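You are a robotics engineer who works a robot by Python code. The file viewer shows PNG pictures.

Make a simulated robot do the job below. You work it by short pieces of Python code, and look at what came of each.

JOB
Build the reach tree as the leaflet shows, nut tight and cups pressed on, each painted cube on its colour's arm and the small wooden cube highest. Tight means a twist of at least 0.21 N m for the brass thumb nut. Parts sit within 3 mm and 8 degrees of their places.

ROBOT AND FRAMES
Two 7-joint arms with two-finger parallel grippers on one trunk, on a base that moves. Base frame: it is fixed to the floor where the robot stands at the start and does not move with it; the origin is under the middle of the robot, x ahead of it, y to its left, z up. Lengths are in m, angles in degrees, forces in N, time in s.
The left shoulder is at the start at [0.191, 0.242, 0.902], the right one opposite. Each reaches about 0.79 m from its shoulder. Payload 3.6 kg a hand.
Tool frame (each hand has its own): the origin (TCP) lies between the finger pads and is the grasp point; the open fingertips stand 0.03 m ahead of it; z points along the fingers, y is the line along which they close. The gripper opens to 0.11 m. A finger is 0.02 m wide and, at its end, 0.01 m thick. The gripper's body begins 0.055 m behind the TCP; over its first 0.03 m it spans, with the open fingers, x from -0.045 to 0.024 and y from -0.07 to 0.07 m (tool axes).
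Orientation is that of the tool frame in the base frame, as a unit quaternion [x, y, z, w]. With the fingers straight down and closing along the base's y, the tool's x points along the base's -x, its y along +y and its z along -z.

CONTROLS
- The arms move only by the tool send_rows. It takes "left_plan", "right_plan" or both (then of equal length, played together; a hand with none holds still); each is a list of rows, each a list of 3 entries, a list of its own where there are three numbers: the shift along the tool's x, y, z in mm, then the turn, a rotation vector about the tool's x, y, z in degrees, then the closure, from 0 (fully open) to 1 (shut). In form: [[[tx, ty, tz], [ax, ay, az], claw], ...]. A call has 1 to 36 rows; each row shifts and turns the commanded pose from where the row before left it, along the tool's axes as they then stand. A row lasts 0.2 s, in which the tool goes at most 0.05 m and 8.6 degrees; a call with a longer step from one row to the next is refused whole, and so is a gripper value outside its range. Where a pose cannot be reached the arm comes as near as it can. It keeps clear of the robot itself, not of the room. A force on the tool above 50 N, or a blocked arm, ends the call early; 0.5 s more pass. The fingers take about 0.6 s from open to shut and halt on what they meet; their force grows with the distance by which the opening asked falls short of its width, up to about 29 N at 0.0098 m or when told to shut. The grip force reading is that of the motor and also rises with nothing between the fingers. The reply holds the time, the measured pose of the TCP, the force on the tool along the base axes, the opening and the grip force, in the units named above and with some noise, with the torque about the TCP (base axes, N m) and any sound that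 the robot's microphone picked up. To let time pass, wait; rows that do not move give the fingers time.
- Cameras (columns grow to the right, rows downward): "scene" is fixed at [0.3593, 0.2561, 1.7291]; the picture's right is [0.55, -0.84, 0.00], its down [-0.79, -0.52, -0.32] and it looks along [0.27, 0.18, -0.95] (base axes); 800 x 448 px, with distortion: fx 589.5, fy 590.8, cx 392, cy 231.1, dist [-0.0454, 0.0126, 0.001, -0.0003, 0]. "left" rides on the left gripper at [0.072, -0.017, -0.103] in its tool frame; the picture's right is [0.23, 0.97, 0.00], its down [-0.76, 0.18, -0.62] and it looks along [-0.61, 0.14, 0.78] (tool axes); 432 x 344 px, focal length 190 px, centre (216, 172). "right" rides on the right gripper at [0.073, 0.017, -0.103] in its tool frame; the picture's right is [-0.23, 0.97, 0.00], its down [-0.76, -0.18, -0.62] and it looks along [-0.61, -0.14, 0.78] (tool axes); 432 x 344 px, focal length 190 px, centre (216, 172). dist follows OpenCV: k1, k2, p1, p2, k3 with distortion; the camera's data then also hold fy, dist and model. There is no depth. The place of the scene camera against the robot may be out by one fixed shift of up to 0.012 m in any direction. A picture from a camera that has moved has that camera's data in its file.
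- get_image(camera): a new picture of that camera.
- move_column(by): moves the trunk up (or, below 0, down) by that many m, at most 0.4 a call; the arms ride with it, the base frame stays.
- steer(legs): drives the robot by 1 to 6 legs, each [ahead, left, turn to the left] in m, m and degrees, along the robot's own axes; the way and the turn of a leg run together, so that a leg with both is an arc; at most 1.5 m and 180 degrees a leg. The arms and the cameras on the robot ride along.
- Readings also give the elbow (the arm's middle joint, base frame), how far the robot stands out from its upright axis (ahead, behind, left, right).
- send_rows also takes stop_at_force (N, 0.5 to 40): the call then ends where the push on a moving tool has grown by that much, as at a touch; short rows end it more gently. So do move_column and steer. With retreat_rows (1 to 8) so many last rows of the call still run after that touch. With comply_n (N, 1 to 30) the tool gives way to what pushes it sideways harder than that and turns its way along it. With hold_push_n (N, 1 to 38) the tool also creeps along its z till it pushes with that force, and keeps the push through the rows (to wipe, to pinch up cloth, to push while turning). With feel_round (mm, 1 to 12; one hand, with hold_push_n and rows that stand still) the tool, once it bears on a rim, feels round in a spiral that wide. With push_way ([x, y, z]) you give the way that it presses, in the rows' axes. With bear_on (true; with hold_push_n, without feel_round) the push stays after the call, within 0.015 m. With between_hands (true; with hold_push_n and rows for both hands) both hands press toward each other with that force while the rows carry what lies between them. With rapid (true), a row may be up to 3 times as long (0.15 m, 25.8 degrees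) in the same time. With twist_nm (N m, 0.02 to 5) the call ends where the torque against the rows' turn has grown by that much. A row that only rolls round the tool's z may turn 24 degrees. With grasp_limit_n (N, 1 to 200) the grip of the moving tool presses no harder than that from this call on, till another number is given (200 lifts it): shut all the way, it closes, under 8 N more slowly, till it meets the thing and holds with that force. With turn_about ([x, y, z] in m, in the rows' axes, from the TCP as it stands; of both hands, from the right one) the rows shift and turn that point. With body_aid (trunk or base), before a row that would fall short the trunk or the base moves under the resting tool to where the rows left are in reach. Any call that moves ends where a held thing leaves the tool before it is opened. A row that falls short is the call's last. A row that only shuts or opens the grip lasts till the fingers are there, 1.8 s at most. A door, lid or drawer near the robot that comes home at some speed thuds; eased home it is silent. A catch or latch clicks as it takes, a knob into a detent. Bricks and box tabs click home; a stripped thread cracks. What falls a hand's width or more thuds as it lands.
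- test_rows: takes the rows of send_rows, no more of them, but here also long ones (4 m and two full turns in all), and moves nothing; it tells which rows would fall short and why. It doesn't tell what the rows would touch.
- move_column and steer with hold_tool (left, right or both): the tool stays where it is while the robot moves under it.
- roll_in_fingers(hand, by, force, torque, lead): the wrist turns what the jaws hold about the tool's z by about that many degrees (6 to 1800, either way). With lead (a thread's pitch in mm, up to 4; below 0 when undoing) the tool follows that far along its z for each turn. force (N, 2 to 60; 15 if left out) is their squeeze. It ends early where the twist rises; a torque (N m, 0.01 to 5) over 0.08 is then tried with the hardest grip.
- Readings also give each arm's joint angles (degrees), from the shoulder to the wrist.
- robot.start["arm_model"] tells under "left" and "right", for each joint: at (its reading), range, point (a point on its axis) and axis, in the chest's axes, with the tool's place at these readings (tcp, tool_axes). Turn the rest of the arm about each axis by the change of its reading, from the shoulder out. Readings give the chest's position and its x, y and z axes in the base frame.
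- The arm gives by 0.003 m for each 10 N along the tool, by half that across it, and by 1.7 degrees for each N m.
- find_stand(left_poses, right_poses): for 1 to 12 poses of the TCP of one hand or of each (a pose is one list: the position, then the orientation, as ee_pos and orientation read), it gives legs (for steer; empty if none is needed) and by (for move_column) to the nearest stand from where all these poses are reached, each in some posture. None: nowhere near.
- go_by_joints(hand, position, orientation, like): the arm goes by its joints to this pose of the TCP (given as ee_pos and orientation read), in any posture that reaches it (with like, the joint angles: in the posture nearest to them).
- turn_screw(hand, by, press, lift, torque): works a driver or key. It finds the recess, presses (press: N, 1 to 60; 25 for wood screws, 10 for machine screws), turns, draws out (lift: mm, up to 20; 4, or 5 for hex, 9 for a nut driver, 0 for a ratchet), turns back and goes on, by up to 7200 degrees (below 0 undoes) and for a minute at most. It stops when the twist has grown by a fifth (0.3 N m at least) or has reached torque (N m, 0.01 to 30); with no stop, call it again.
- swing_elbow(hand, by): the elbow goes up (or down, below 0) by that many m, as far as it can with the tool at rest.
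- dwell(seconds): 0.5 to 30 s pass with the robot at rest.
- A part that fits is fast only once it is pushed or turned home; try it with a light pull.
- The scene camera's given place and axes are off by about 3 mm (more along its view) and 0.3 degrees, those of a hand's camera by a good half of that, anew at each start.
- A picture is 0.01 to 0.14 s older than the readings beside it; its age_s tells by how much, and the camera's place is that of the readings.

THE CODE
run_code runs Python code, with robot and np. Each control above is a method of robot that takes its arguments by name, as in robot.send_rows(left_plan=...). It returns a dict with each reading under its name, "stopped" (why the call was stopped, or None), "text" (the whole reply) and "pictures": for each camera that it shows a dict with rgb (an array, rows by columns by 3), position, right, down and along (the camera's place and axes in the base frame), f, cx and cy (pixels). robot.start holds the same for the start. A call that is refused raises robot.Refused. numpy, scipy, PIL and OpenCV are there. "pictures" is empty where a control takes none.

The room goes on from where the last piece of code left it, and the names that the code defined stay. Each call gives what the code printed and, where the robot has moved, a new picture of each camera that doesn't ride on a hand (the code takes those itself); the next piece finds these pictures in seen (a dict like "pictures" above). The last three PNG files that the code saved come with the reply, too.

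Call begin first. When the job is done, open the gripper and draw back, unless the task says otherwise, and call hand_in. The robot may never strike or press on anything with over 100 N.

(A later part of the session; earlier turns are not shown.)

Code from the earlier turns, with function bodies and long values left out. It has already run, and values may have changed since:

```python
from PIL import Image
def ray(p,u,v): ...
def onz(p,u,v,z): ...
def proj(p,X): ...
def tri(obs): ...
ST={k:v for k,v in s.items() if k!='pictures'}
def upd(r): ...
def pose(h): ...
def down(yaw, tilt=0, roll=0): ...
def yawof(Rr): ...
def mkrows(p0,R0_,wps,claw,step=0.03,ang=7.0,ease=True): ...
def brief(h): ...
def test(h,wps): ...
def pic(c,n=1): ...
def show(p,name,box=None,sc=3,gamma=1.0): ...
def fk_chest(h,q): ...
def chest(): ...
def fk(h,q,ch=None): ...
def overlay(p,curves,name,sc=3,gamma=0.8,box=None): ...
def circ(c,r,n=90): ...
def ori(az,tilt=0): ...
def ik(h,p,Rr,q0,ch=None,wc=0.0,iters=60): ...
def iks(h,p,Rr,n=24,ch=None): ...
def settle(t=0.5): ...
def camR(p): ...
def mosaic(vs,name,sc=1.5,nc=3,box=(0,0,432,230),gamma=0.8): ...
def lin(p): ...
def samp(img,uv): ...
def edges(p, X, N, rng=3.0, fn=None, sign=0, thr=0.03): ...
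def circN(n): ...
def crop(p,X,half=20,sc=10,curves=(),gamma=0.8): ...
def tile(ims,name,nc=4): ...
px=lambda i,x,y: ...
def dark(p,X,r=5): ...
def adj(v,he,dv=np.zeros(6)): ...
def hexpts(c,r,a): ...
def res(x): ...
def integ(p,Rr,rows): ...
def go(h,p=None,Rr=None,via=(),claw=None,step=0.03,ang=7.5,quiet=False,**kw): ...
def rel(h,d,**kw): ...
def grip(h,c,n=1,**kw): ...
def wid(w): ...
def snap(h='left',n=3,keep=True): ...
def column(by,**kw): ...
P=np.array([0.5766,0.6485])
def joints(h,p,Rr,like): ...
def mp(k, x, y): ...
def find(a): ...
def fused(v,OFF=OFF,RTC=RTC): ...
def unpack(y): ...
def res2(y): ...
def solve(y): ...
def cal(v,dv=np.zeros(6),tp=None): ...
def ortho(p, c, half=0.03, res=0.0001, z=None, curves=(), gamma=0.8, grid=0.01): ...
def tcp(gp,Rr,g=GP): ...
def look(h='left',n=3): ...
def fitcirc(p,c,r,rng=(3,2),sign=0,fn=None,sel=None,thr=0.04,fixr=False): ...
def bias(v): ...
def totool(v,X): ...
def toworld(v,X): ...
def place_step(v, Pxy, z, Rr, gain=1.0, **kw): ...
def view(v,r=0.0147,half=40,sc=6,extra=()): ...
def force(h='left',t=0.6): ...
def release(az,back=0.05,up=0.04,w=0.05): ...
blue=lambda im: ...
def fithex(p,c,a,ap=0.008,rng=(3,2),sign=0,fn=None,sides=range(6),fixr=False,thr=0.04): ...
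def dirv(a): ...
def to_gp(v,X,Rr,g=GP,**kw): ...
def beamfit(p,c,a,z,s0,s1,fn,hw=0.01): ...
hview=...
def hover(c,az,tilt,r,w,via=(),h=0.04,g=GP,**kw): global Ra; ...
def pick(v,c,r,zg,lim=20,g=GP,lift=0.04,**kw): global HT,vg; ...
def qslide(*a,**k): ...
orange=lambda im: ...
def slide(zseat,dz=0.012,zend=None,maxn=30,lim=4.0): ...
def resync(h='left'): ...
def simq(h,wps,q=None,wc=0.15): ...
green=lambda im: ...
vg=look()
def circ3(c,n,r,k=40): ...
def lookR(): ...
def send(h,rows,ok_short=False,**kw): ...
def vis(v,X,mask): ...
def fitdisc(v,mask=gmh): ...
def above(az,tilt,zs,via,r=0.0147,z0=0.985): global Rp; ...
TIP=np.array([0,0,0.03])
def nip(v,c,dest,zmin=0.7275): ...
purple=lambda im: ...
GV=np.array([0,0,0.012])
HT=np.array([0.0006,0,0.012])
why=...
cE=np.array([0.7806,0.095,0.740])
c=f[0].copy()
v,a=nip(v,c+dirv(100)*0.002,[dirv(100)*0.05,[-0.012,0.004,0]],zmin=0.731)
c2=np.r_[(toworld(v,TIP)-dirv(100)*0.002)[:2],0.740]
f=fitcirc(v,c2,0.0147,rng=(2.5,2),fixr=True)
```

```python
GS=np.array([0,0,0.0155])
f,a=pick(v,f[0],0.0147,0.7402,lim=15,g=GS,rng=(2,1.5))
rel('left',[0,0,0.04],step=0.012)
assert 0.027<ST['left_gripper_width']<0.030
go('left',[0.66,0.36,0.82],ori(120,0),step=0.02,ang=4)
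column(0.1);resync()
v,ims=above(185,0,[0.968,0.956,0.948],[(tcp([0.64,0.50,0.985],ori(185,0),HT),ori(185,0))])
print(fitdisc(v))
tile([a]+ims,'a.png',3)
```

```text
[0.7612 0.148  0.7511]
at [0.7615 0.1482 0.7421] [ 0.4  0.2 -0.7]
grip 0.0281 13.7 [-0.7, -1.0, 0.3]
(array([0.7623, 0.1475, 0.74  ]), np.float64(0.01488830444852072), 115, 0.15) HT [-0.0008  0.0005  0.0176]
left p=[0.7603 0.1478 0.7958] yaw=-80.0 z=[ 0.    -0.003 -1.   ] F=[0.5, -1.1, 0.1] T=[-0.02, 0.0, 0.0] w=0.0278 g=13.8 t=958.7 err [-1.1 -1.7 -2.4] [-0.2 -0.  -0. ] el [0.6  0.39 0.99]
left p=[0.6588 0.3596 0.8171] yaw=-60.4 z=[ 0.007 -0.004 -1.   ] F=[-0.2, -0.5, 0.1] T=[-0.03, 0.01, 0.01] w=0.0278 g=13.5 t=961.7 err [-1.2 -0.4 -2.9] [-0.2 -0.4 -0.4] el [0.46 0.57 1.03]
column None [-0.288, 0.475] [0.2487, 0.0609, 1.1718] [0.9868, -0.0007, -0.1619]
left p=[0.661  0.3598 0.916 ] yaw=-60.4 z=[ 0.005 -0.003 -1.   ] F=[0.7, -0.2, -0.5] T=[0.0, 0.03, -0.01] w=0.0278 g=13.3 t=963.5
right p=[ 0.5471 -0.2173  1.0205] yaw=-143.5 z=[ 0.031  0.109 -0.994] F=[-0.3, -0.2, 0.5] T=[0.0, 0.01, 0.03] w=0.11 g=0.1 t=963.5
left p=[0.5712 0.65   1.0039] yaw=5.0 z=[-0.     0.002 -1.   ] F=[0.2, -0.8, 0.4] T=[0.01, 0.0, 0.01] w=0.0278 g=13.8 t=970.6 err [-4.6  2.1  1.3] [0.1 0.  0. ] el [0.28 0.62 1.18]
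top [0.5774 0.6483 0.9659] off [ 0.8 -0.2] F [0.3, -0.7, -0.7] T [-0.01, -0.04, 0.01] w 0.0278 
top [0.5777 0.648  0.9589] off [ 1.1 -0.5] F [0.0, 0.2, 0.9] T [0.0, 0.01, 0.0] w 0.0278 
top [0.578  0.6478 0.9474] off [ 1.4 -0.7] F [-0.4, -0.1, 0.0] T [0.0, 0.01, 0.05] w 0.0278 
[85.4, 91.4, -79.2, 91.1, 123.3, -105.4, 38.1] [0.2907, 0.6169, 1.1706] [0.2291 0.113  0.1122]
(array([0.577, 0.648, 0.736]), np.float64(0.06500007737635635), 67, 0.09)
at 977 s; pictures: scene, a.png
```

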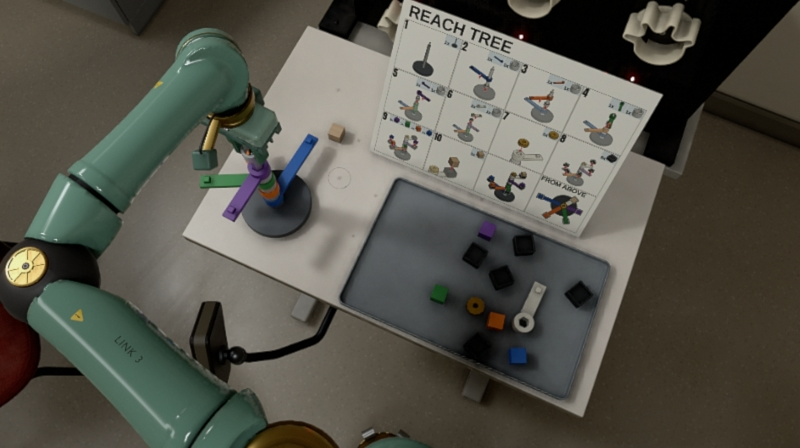

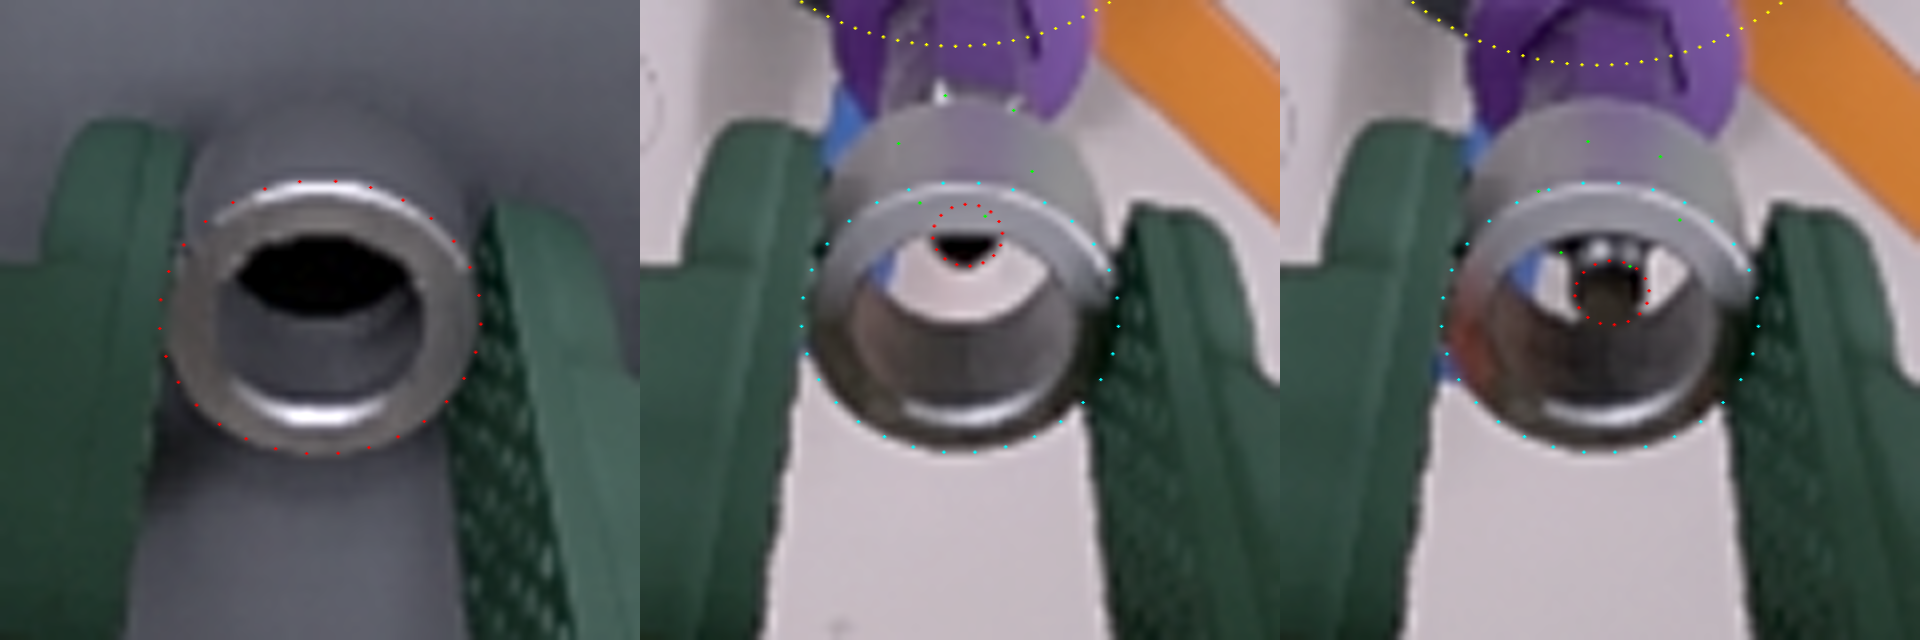

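```python
rel('left',[-0.0009,0.0003,-0.001],quiet=True)
v,why=qslide(0.9068,dz=0.008,lim=3.0)
assert why in('seated','bears') and abs(toworld(v,HT)[2]-0.9068)<0.003
rel('left',[0,0,0.0005],quiet=True);grip('left',wid(0.05))
rel('left',[0,0,0.025],step=0.008,stop_at_force=4,quiet=True);rel('left',[0,0,0.06],step=0.02,quiet=True)
v=look();show(v,'a.png',gamma=0.8,box=(60,0,380,230),sc=3)
resync()
cW=np.array([0.6321,0.1627,0.744])
v,f=hover(cW,12,0,0.017,0.041,via=[(tcp([0.64,0.46,0.985],ori(140,0)),ori(140,0)),(tcp([0.64,0.2,0.85],ori(12,0)),ori(12,0))],h=0.04,g=GV,sign=-1,rng=(4,3,2))
Image.fromarray(ortho(v,[*cW[:2],0.747],0.07,0.000175,curves=[(circ(f[0],0.017,40),(255,0,0)),(circ([*f[0][:2],0.747],0.031,60),(255,255,255))])).save('c.png')
```

```text
19 steps bears []
top [0.5757 0.6488 0.9371] off [-0.9  0.3] F [0.6 0.  0.5] T [-0.03, 0.03, -0.03]
top [0.5761 0.6486 0.9378] off [-0.5  0.1] F [-0.3  1.3  1.6] T [0.06, -0.02, 0.0]
Traceback (most recent call last):
  File "code84", line 4, in <module>
    assert why in('seated','bears') and abs(toworld(v,HT)[2]-0.9068)<0.003
           ^^^^^^^^^^^^^^^^^^^^^^^^^^^^^^^^^^^^^^^^^^^^^^^^^^^^^^^^^^^^^^^
AssertionError
at 1018 s; pictures: scene
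```

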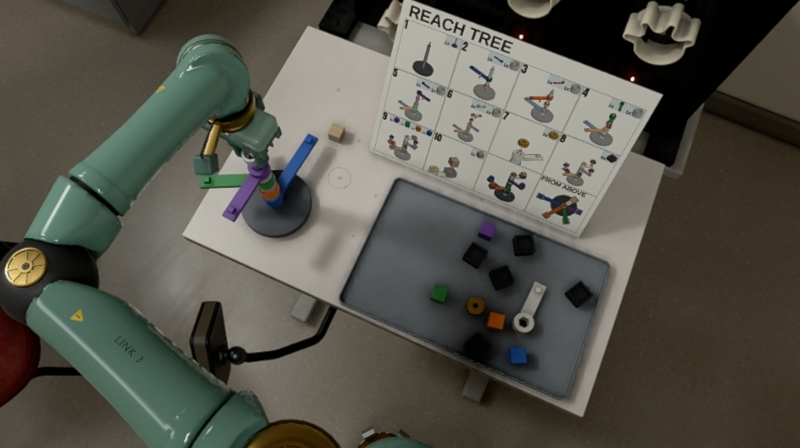

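```python
v=look();print(toworld(v,HT),force(),ST['left_ft_torque'],ST['left_gripper_width'],fitdisc(v))
tile([view(v,0.0147,70,6),view(v,0.0147,35,12)],'a.png',2)
```

```text
[0.5762 0.6486 0.9378] [0.8 0.5 1.8] [0.02, -0.03, -0.01] 0.0278 (array([0.5773, 0.6488, 0.736 ]), np.float64(0.06500002080830831), 69, 0.09)
at 1019 s; pictures: scene, a.png
```

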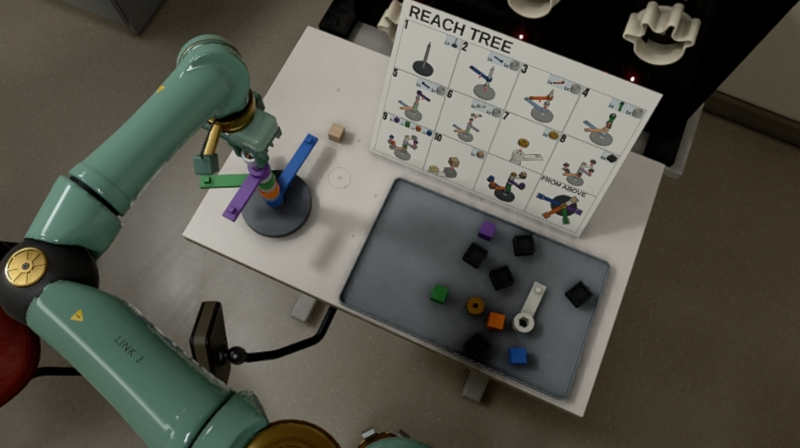

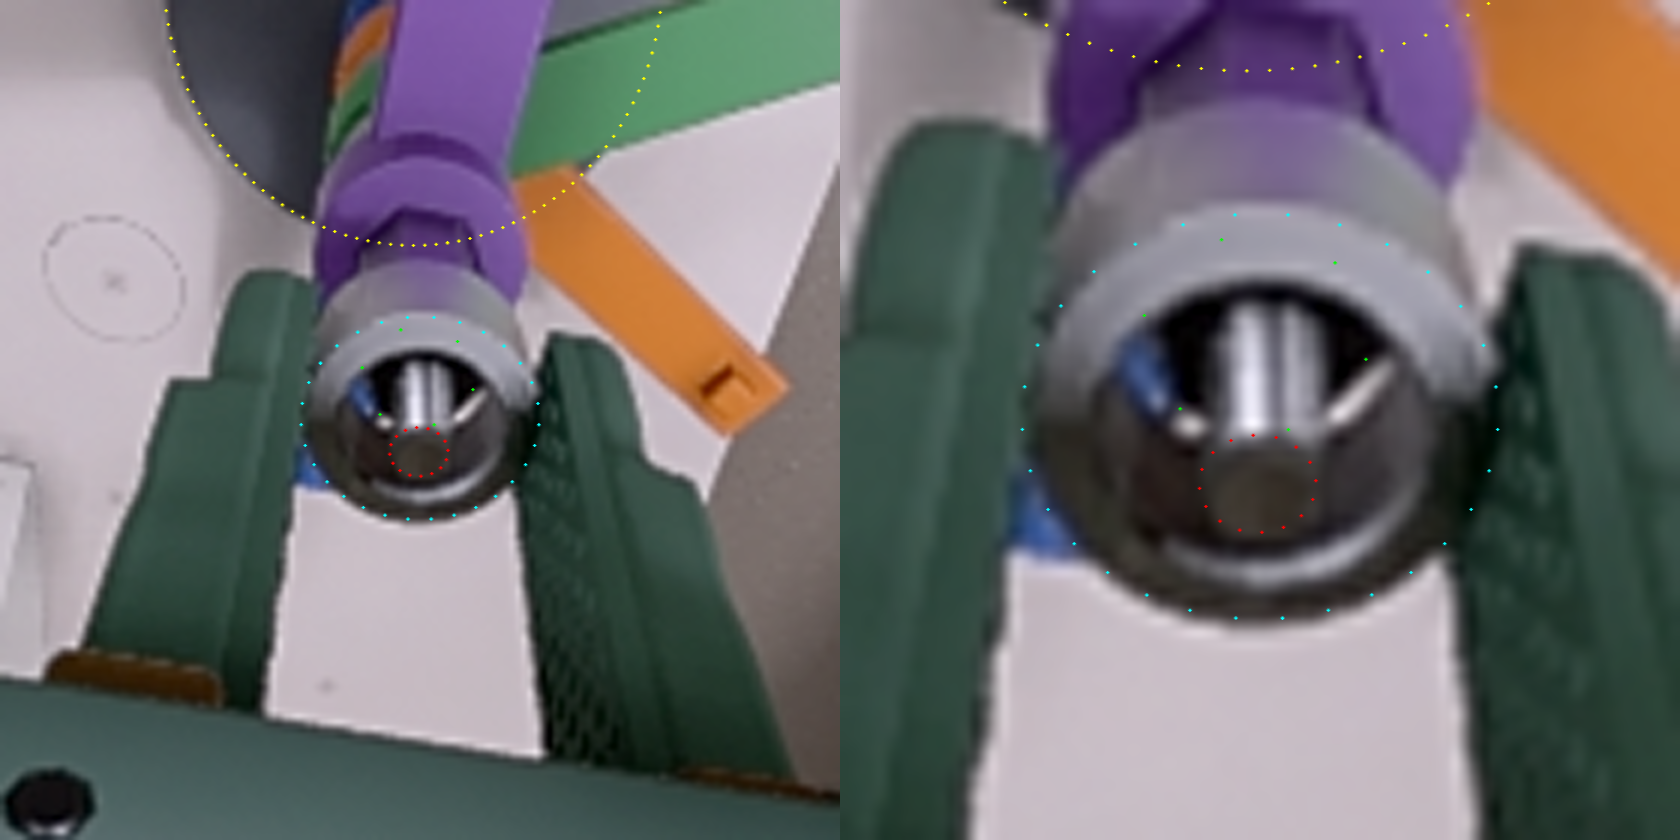

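```python
rel('left',[0,0,0.0007],quiet=True)
grip('left',1,n=3,grasp_limit_n=2)
v=look();ims=[view(v,0.0147,35,8)];print(force())
for d in([0.0012,0,0],[0,0,-0.003],[-0.0004,0,-0.004]):
    r=rel('left',d,quiet=True,step=0.001,stop_at_force=3);v=look();print(toworld(v,HT),force(),ST['left_gripper_width']);ims.append(view(v,0.0147,35,8))
tile(ims,'a.png',2)
```

```text
grip 0.0282 4.7 [0.4, -0.2, 1.1]
[ 0.4  0.8 -0.2]
[0.5764 0.6486 0.9378] [0.2 1.7 2. ] 0.0282
[0.5783 0.6481 0.935 ] [-0.3  0.1 -0.1] 0.0282
  >> stopped in row 4 (left hand): the force on the tool changed by as much as was asked;  []
[0.5765 0.6484 0.9335] [ 1.5  2.1 -0.8] 0.0282
at 1027 s; pictures: scene, a.png
```

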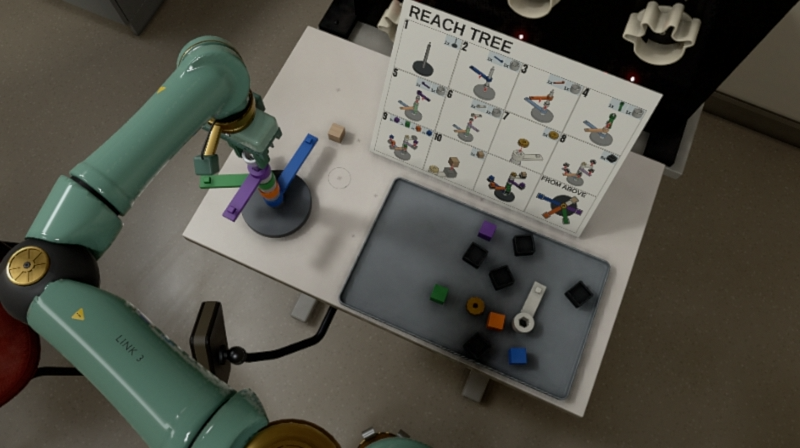

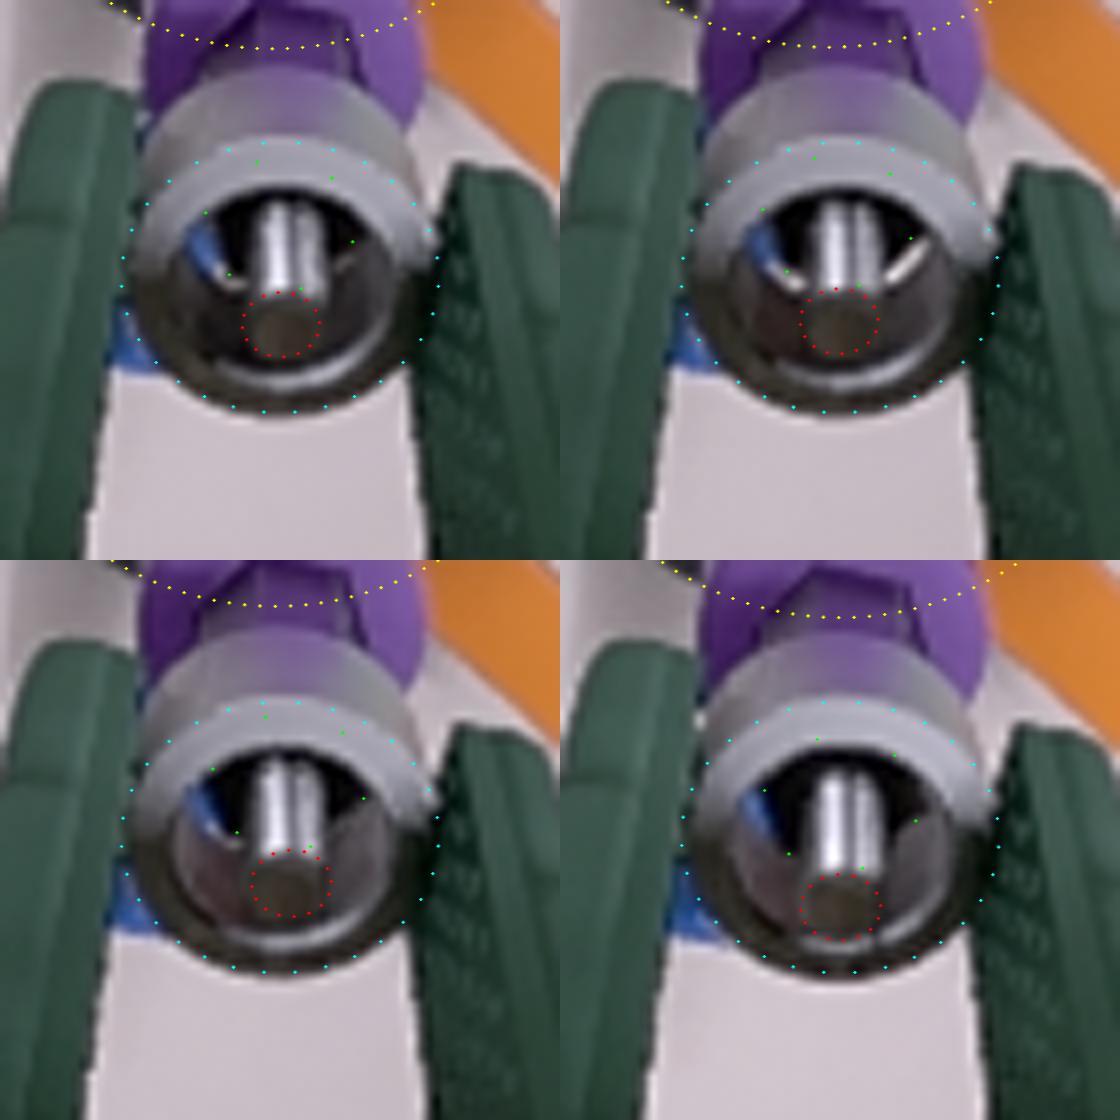

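```python
v,why=slide(0.9068,dz=0.005,lim=4.0,maxn=12);print(why)
tile([view(v,0.0147,70,6),view(v,0.0147,35,12)],'a.png',2)
```

```text
top [0.5765 0.6484 0.9336] off [-0.1 -0.1] F [ 0.9  1.5 -0.1] T [0.0, -0.03, 0.0]
top [0.5762 0.6491 0.9293] off [-0.4  0.6] F [1.7 3.1 1.4] T [0.03, -0.04, 0.01]
top [0.5769 0.6496 0.9281] off [0.3 1.1] F [-0.4 -0.9  1.2] T [-0.06, 0.03, -0.03]
top [0.5763 0.6488 0.9228] off [-0.3  0.3] F [ 1.8 -2.1 -0.2] T [0.0, -0.06, 0.02]
top [0.576  0.6488 0.9176] off [-0.6  0.3] F [-1.   1.8  0.6] T [0.04, 0.05, -0.03]
top [0.5764 0.6497 0.9122] off [-0.2  1.2] F [-0.3  0.1 -1.3] T [0.01, 0.06, 0.0]
top [0.5775 0.6486 0.9065] off [0.9 0.1] F [ 0.  -0.2 -0.4] T [0.05, 0.01, -0.01]
top [0.5767 0.6487 0.9031] off [0.1 0.2] F [-0.6  0.7  3.1] T [0.0, 0.03, 0.03]
bears
at 1042 s; pictures: scene, a.png
```

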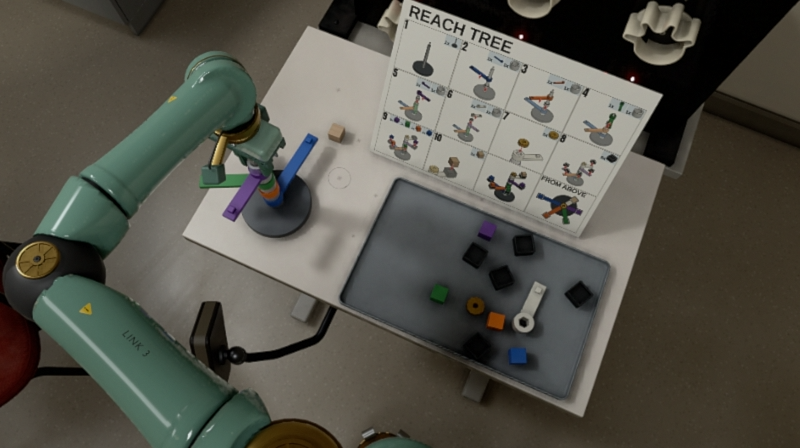

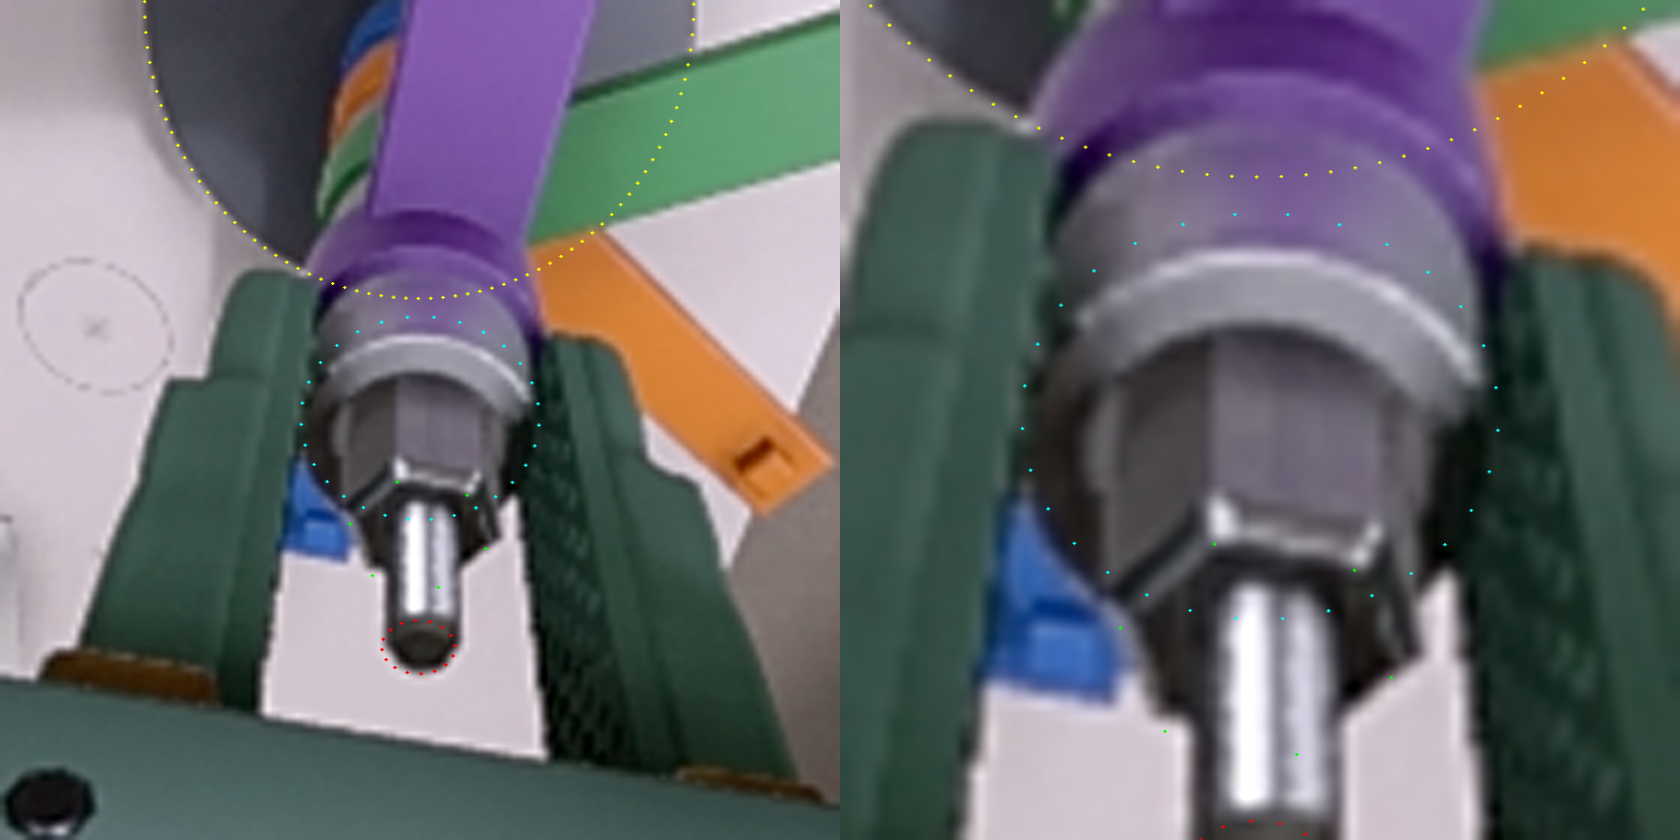

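```python
rel('left',[0,0,0.001],quiet=True);grip('left',wid(0.05),grasp_limit_n=20)
rel('left',[0,0,0.025],step=0.008,stop_at_force=4,quiet=True);rel('left',[0,0,0.06],step=0.02,quiet=True)
v=look();show(v,'a.png',gamma=0.8,box=(60,0,380,230),sc=3)
print(fitdisc(v),beamfit(v,P,185,0.875,0.025,0.07,purple),beamfit(v,P,125,0.837,0.03,0.085,green),beamfit(v,P,65,0.799,0.05,0.1,orange))
resync()
cW=np.array([0.6321,0.1627,0.744])
v,f=hover(cW,12,0,0.017,0.041,via=[(tcp([0.64,0.46,0.985],ori(140,0)),ori(140,0)),(tcp([0.64,0.2,0.85],ori(12,0)),ori(12,0))],h=0.04,g=GV,sign=-1,rng=(4,3,2))
Image.fromarray(ortho(v,[*cW[:2],0.747],0.07,0.000175,curves=[(circ(f[0],0.017,40),(255,0,0)),(circ([*f[0][:2],0.747],0.031,60),(255,255,255))])).save('c.png')
```

```text
grip 0.0497 0.1 [0.2, -1.2, 0.2]
(array([0.5758, 0.6488, 0.736 ]), np.float64(0.064999894888938), 80, 0.09) (np.float64(184.4), np.float64(0.011), 40) (np.float64(125.2), np.float64(0.0109), 40) (np.float64(65.8), np.float64(0.0107), 40)
left p=[0.6327 0.1666 0.7955] yaw=-167.8 z=[-0.     0.004 -1.   ] F=[0.3, -0.8, -0.3] T=[0.04, 0.01, 0.01] w=0.0414 g=0.2 t=1053.9 err [ 0.6  3.9 -0.5] [0.2 0.  0.2] el [0.49 0.42 0.98]
(array([0.6325, 0.1627, 0.744 ]), np.float64(0.01712976380839493), 113, 0.09) [56.5, 26.3, -69.9, 99.3, 91.0, -115.6, -64.5]
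at 1054 s; pictures: scene, a.png, b.png, c.png
```

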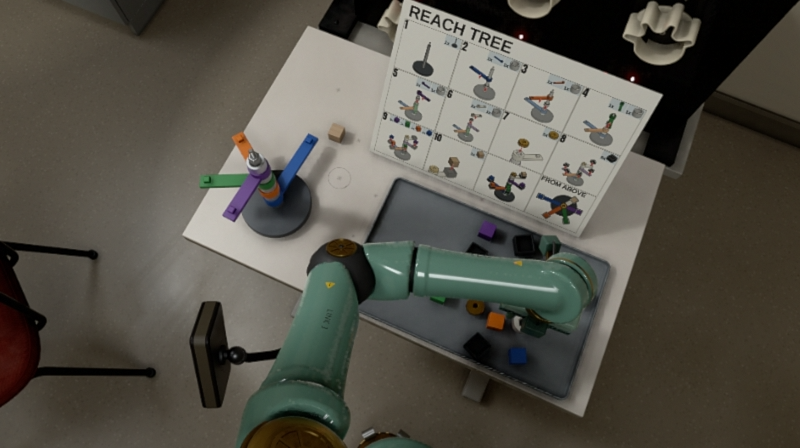

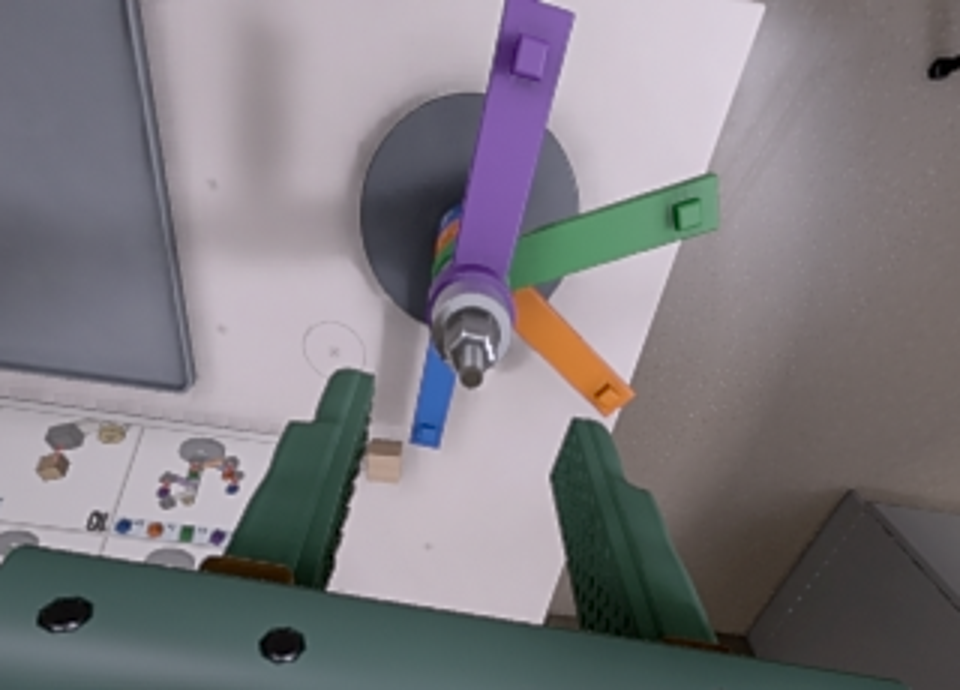

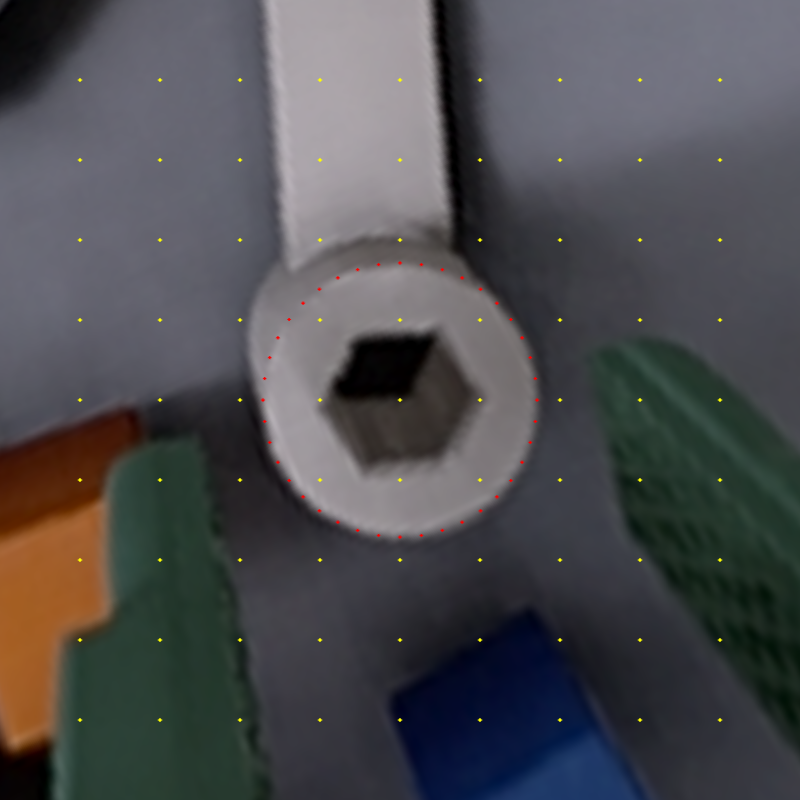

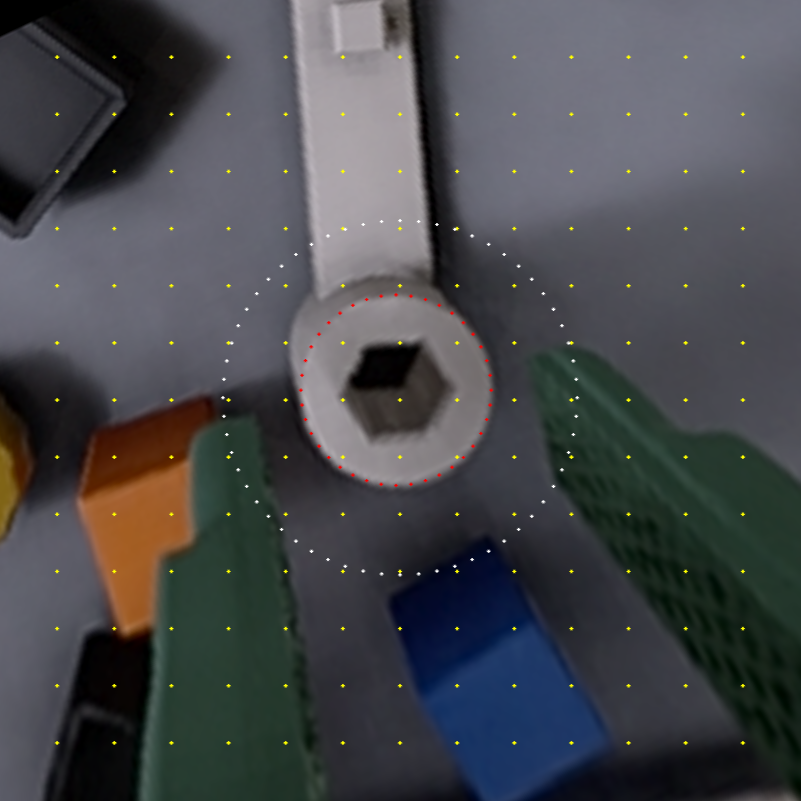

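```python
white=lambda im:im.mean(2)
ab=beamfit(v,f[0],4,0.73,0.025,0.055,white);print(ab)
v,f=hover(f[0],ab[0],0,0.017,0.040,h=0.03,g=GV,sign=-1)
f,a=pick(v,f[0],0.017,0.7440,lim=22,g=GV,sign=-1)
ab=beamfit(vg,f[0],ab[0],0.73,0.025,0.055,white);fh=fithex(vg,f[0],ab[0],sign=1);DA=ab[0]-(yawof(vg['R'])+180);print(ab,DA,fh,totool(vg,fh[0]))
rel('left',[0,0,0.04],step=0.01)
AZ=245.2-DA
v,ims=above(AZ,0,[0.974,0.961,0.952],[(tcp([0.63,0.38,0.81],ori(100,0),HT),ori(100,0)),(tcp([0.65,0.47,0.96],ori(190,0),HT),ori(190,0)),(tcp([0.64,0.54,0.985],ori(AZ,0),HT),ori(AZ,0))],0.017)
print(fitdisc(v))
tile([a,ims[0],hview(v)],'a.png',3)
```

```text
(np.float64(4.6), np.float64(0.0113), 40)
left p=[0.6331 0.1665 0.7834] yaw=-175.0 z=[ 0.002  0.006 -1.   ] F=[0.0, 1.0, -0.7] T=[-0.02, 0.01, 0.01] w=0.0402 g=0.0 t=1055.1 err [ 0.6  3.8 -2.6] [ 0.3 -0.1  0.4] el [0.49 0.41 0.98]
(array([0.6329, 0.1633, 0.744 ]), np.float64(0.016833084136176193), 110, 0.09) [55.6, 25.9, -69.9, 98.1, 89.3, -114.2, -73.2]
[0.6332 0.161  0.7578]
at [0.6328 0.1615 0.7429] [ 0.4 -0.1  0.1]
grip 0.0332 19.6 [0.3, 0.5, 0.9]
(array([0.6333, 0.1618, 0.744 ]), np.float64(0.01694139180885565), 104, 0.14) HT [0.0001 0.0001 0.0108]
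(np.float64(5.8), np.float64(0.0112), 40) 0.7449868592189146 (array([0.6337, 0.1619, 0.744 ]), np.float64(0.00819), np.float64(2.9), 54, 0.22) [0.0005 0.     0.0108]
left p=[0.6333 0.161  0.7944] yaw=-174.8 z=[ 0.002  0.006 -1.   ] F=[-0.3, -0.1, -0.6] T=[-0.01, 0.05, 0.01] w=0.0332 g=20.0 t=1063.1 err [ 1.9  0.5 -1.3] [ 0.3 -0.1  0.6] el [0.49 0.41 0.98]
left p=[0.5767 0.6487 0.9978] yaw=64.7 z=[-0.002  0.003 -1.   ] F=[0.1, 0.8, -0.7] T=[-0.04, 0.04, 0.02] w=0.0332 g=19.6 t=1080.8 err [0.  0.1 2. ] [0.2 0.1 0.2] el [0.29 0.61 1.18]
top [0.5766 0.6479 0.9744] off [-0.  -0.6] F [0.2, -0.2, 0.1] T [-0.02, -0.02, 0.03] w 0.0332 
top [0.5761 0.6484 0.9614] off [-0.5 -0.1] F [-0.2, 0.4, -0.7] T [0.03, -0.03, -0.03] w 0.0332 
top [0.5771 0.6477 0.9509] off [ 0.5 -0.8] F [-0.1, 0.5, -0.5] T [0.0, 0.01, 0.04] w 0.0332 
[72.9, 91.5, -67.4, 90.9, 123.2, -104.4, 97.0] [0.29, 0.6125, 1.1748] [0.1691 0.1106 0.167 ]
(array([0.5761, 0.6481, 0.736 ]), np.float64(0.0649998648272428), 56, 0.16)
at 1087 s; pictures: scene, b.png, a.png
```

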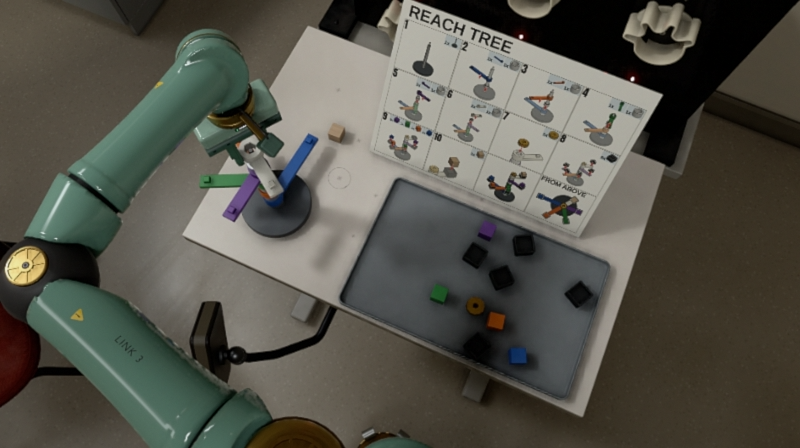

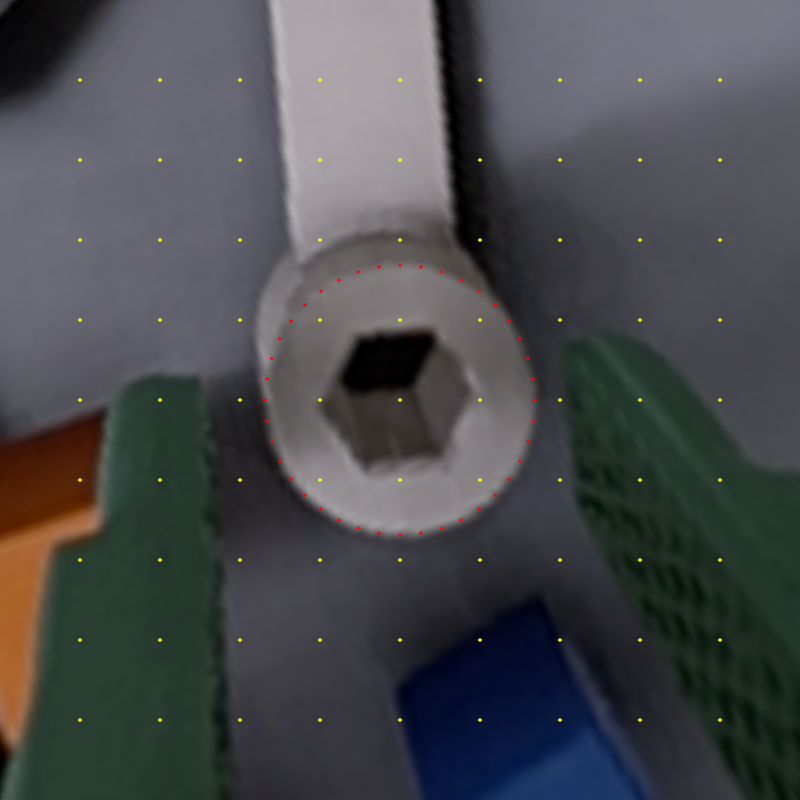

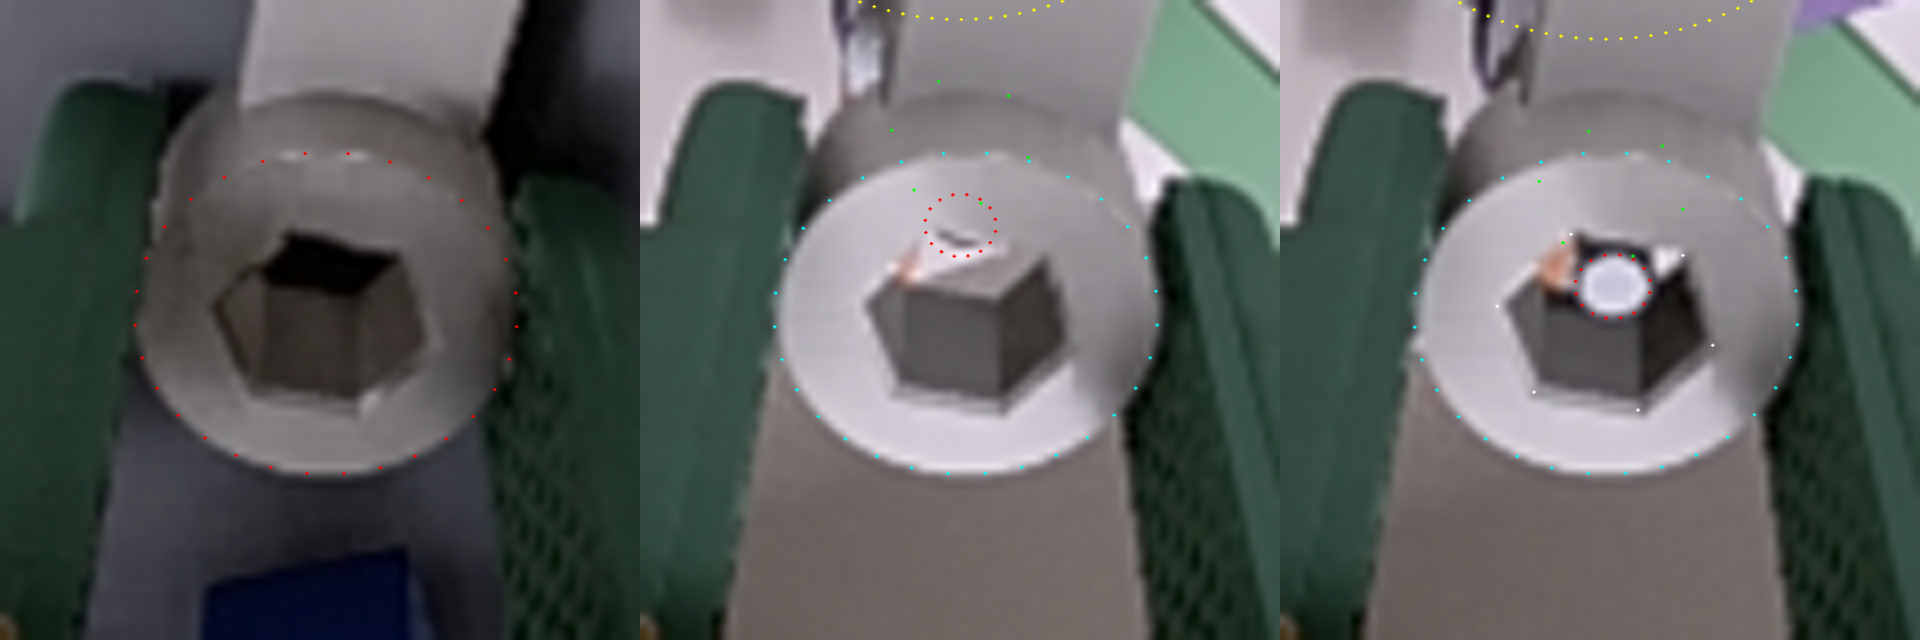

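```python
rel('left',[-0.0005,0.0004,-0.001],quiet=True)
v,why=slide(0.929,dz=0.006,lim=3.0,maxn=12);print(why)
tile([view(v,0.017,70,6),view(v,0.017,35,12)],'a.png',2)
```

```text
top [0.5767 0.6487 0.9509] off [0.1 0.2] F [-0.9  0.   0.3] T [-0.03, 0.0, -0.01]
top [0.5766 0.6498 0.9444] off [0.  1.3] F [-0.6  0.6  0. ] T [0.02, -0.01, 0.01]
top [0.5767 0.6488 0.9373] off [0.1 0.3] F [2.1 0.9 0.3] T [0.05, -0.05, -0.01]
  >> stopped in row 4 (left hand): the force on the tool changed by as much as was asked;  []
top [0.5764 0.6489 0.9319] off [-0.2  0.4] F [ 0.2 -2.7  0.2] T [-0.11, -0.01, 0.03]
  >> stopped in row 4 (left hand): the force on the tool changed by as much as was asked;  []
top [0.5764 0.6486 0.9282] off [-0.2  0.1] F [ 0.2 -3.1  1.6] T [-0.03, -0.02, 0.0]
seated
at 1099 s; pictures: scene, a.png
```

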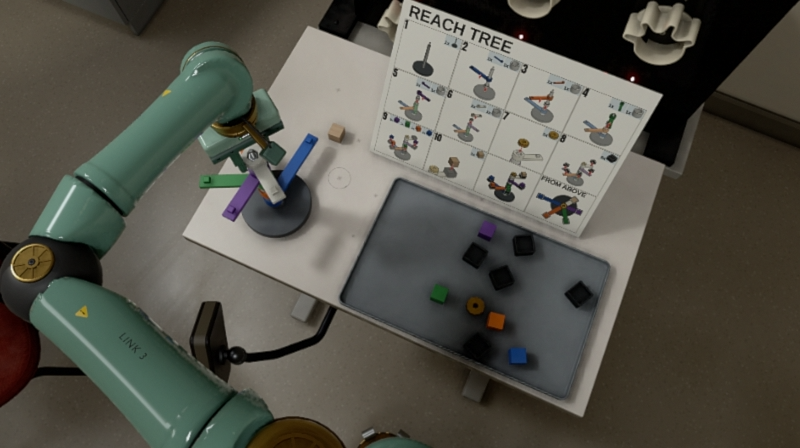

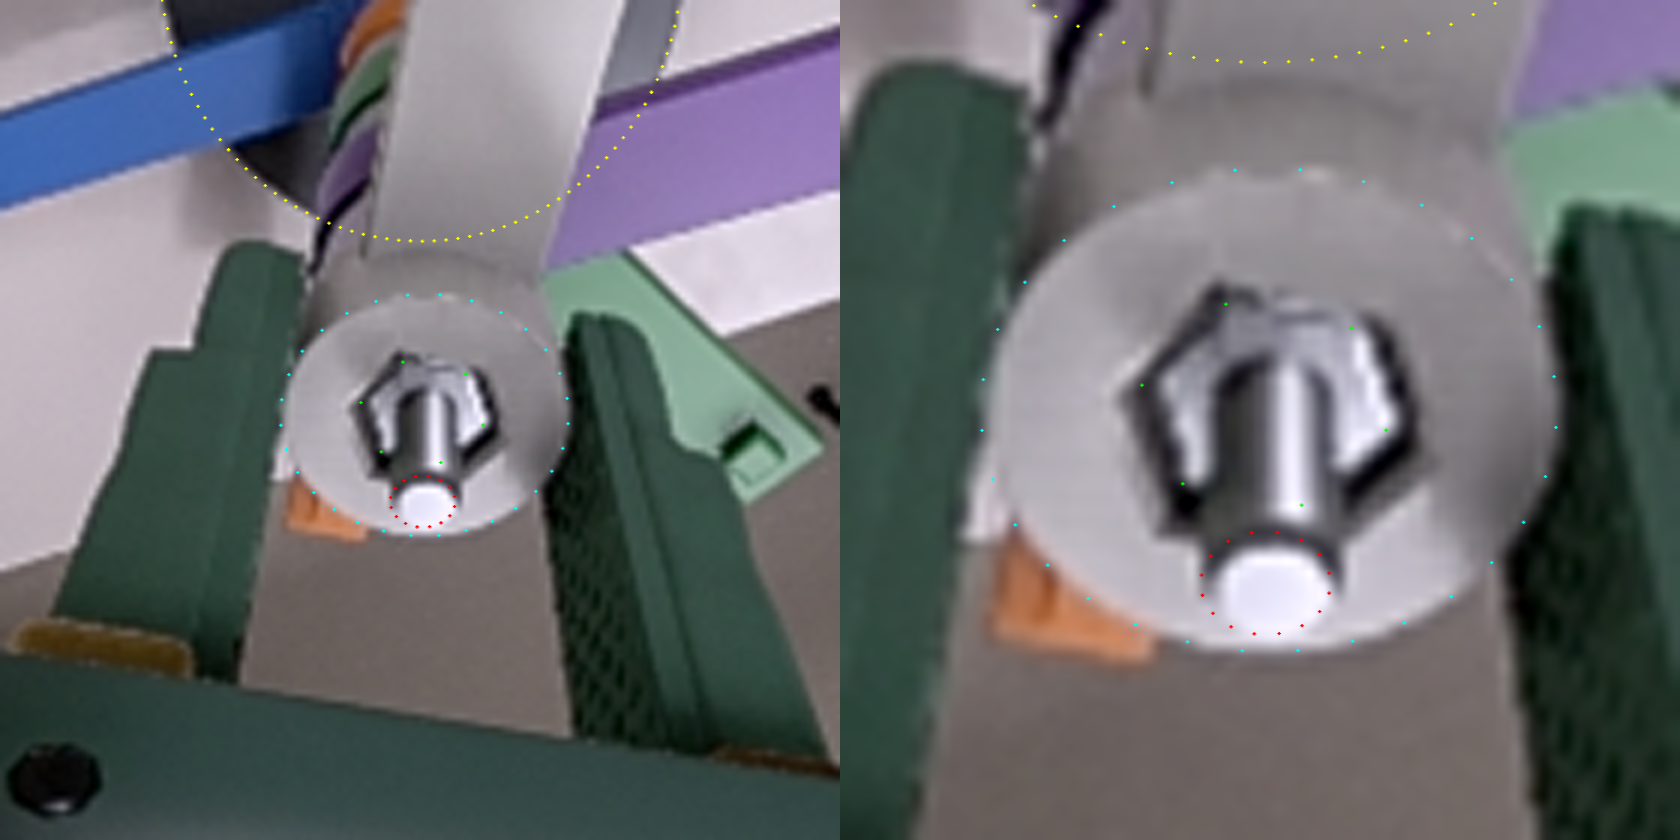

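```python
rel('left',[0,0,0.0005],quiet=True);grip('left',wid(0.055))
rel('left',[0,0,0.025],step=0.008,stop_at_force=4,quiet=True);rel('left',[0,0,0.04],step=0.02,quiet=True)
vt=v=look();show(v,'a.png',gamma=0.8,box=(60,0,380,230),sc=3)
print(fitdisc(v),fitcirc(v,[*P,0.9285],0.017,sign=-1),beamfit(v,P,245,0.9145,0.025,0.05,white),beamfit(v,P,185,0.876,0.04,0.07,purple))
resync()
brass=lambda im:im[...,0]+im[...,1]-2*im[...,2]
cN=np.array([0.6129,0.2458,0.738])
v,f=hover(cN,100,0,0.016,0.042,via=[(tcp([0.64,0.46,0.985],ori(160,0)),ori(160,0)),(tcp([0.62,0.26,0.85],ori(100,0)),ori(100,0))],h=0.04,g=GS,sign=-1,fn=brass,rng=(4,3,2))
vn1=v
Image.fromarray(ortho(v,[*cN[:2],0.745],0.07,0.000175,curves=[(circ([*f[0][:2],0.745],0.031,60),(255,255,255))])).save('c.png')
```

```text
grip 0.0551 0.1 [-0.4, 0.0, 0.3]
(array([0.5757, 0.6485, 0.736 ]), np.float64(0.06499984489901672), 62, 0.12) (array([0.5751, 0.6481, 0.9285]), np.float64(0.01683395942020692), 119, 0.12) (np.float64(243.6), np.float64(0.011), 40) (np.float64(184.9), np.float64(0.0109), 40)
left p=[0.6147 0.2444 0.7916] yaw=-79.8 z=[-0.006  0.002 -1.   ] F=[-0.1, -0.2, 0.5] T=[-0.03, -0.01, 0.0] w=0.0417 g=0.1 t=1109.4 err [ 1.8 -1.4 -1.9] [0.1 0.3 0.2] el [0.45 0.48 0.98]
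(array([0.6122, 0.2466, 0.738 ]), np.float64(0.015881985997046266), 116, 0.39) [50.9, 39.4, -64.3, 108.5, 91.4, -114.1, 17.6]
at 1110 s; pictures: scene, a.png, b.png, c.png
```

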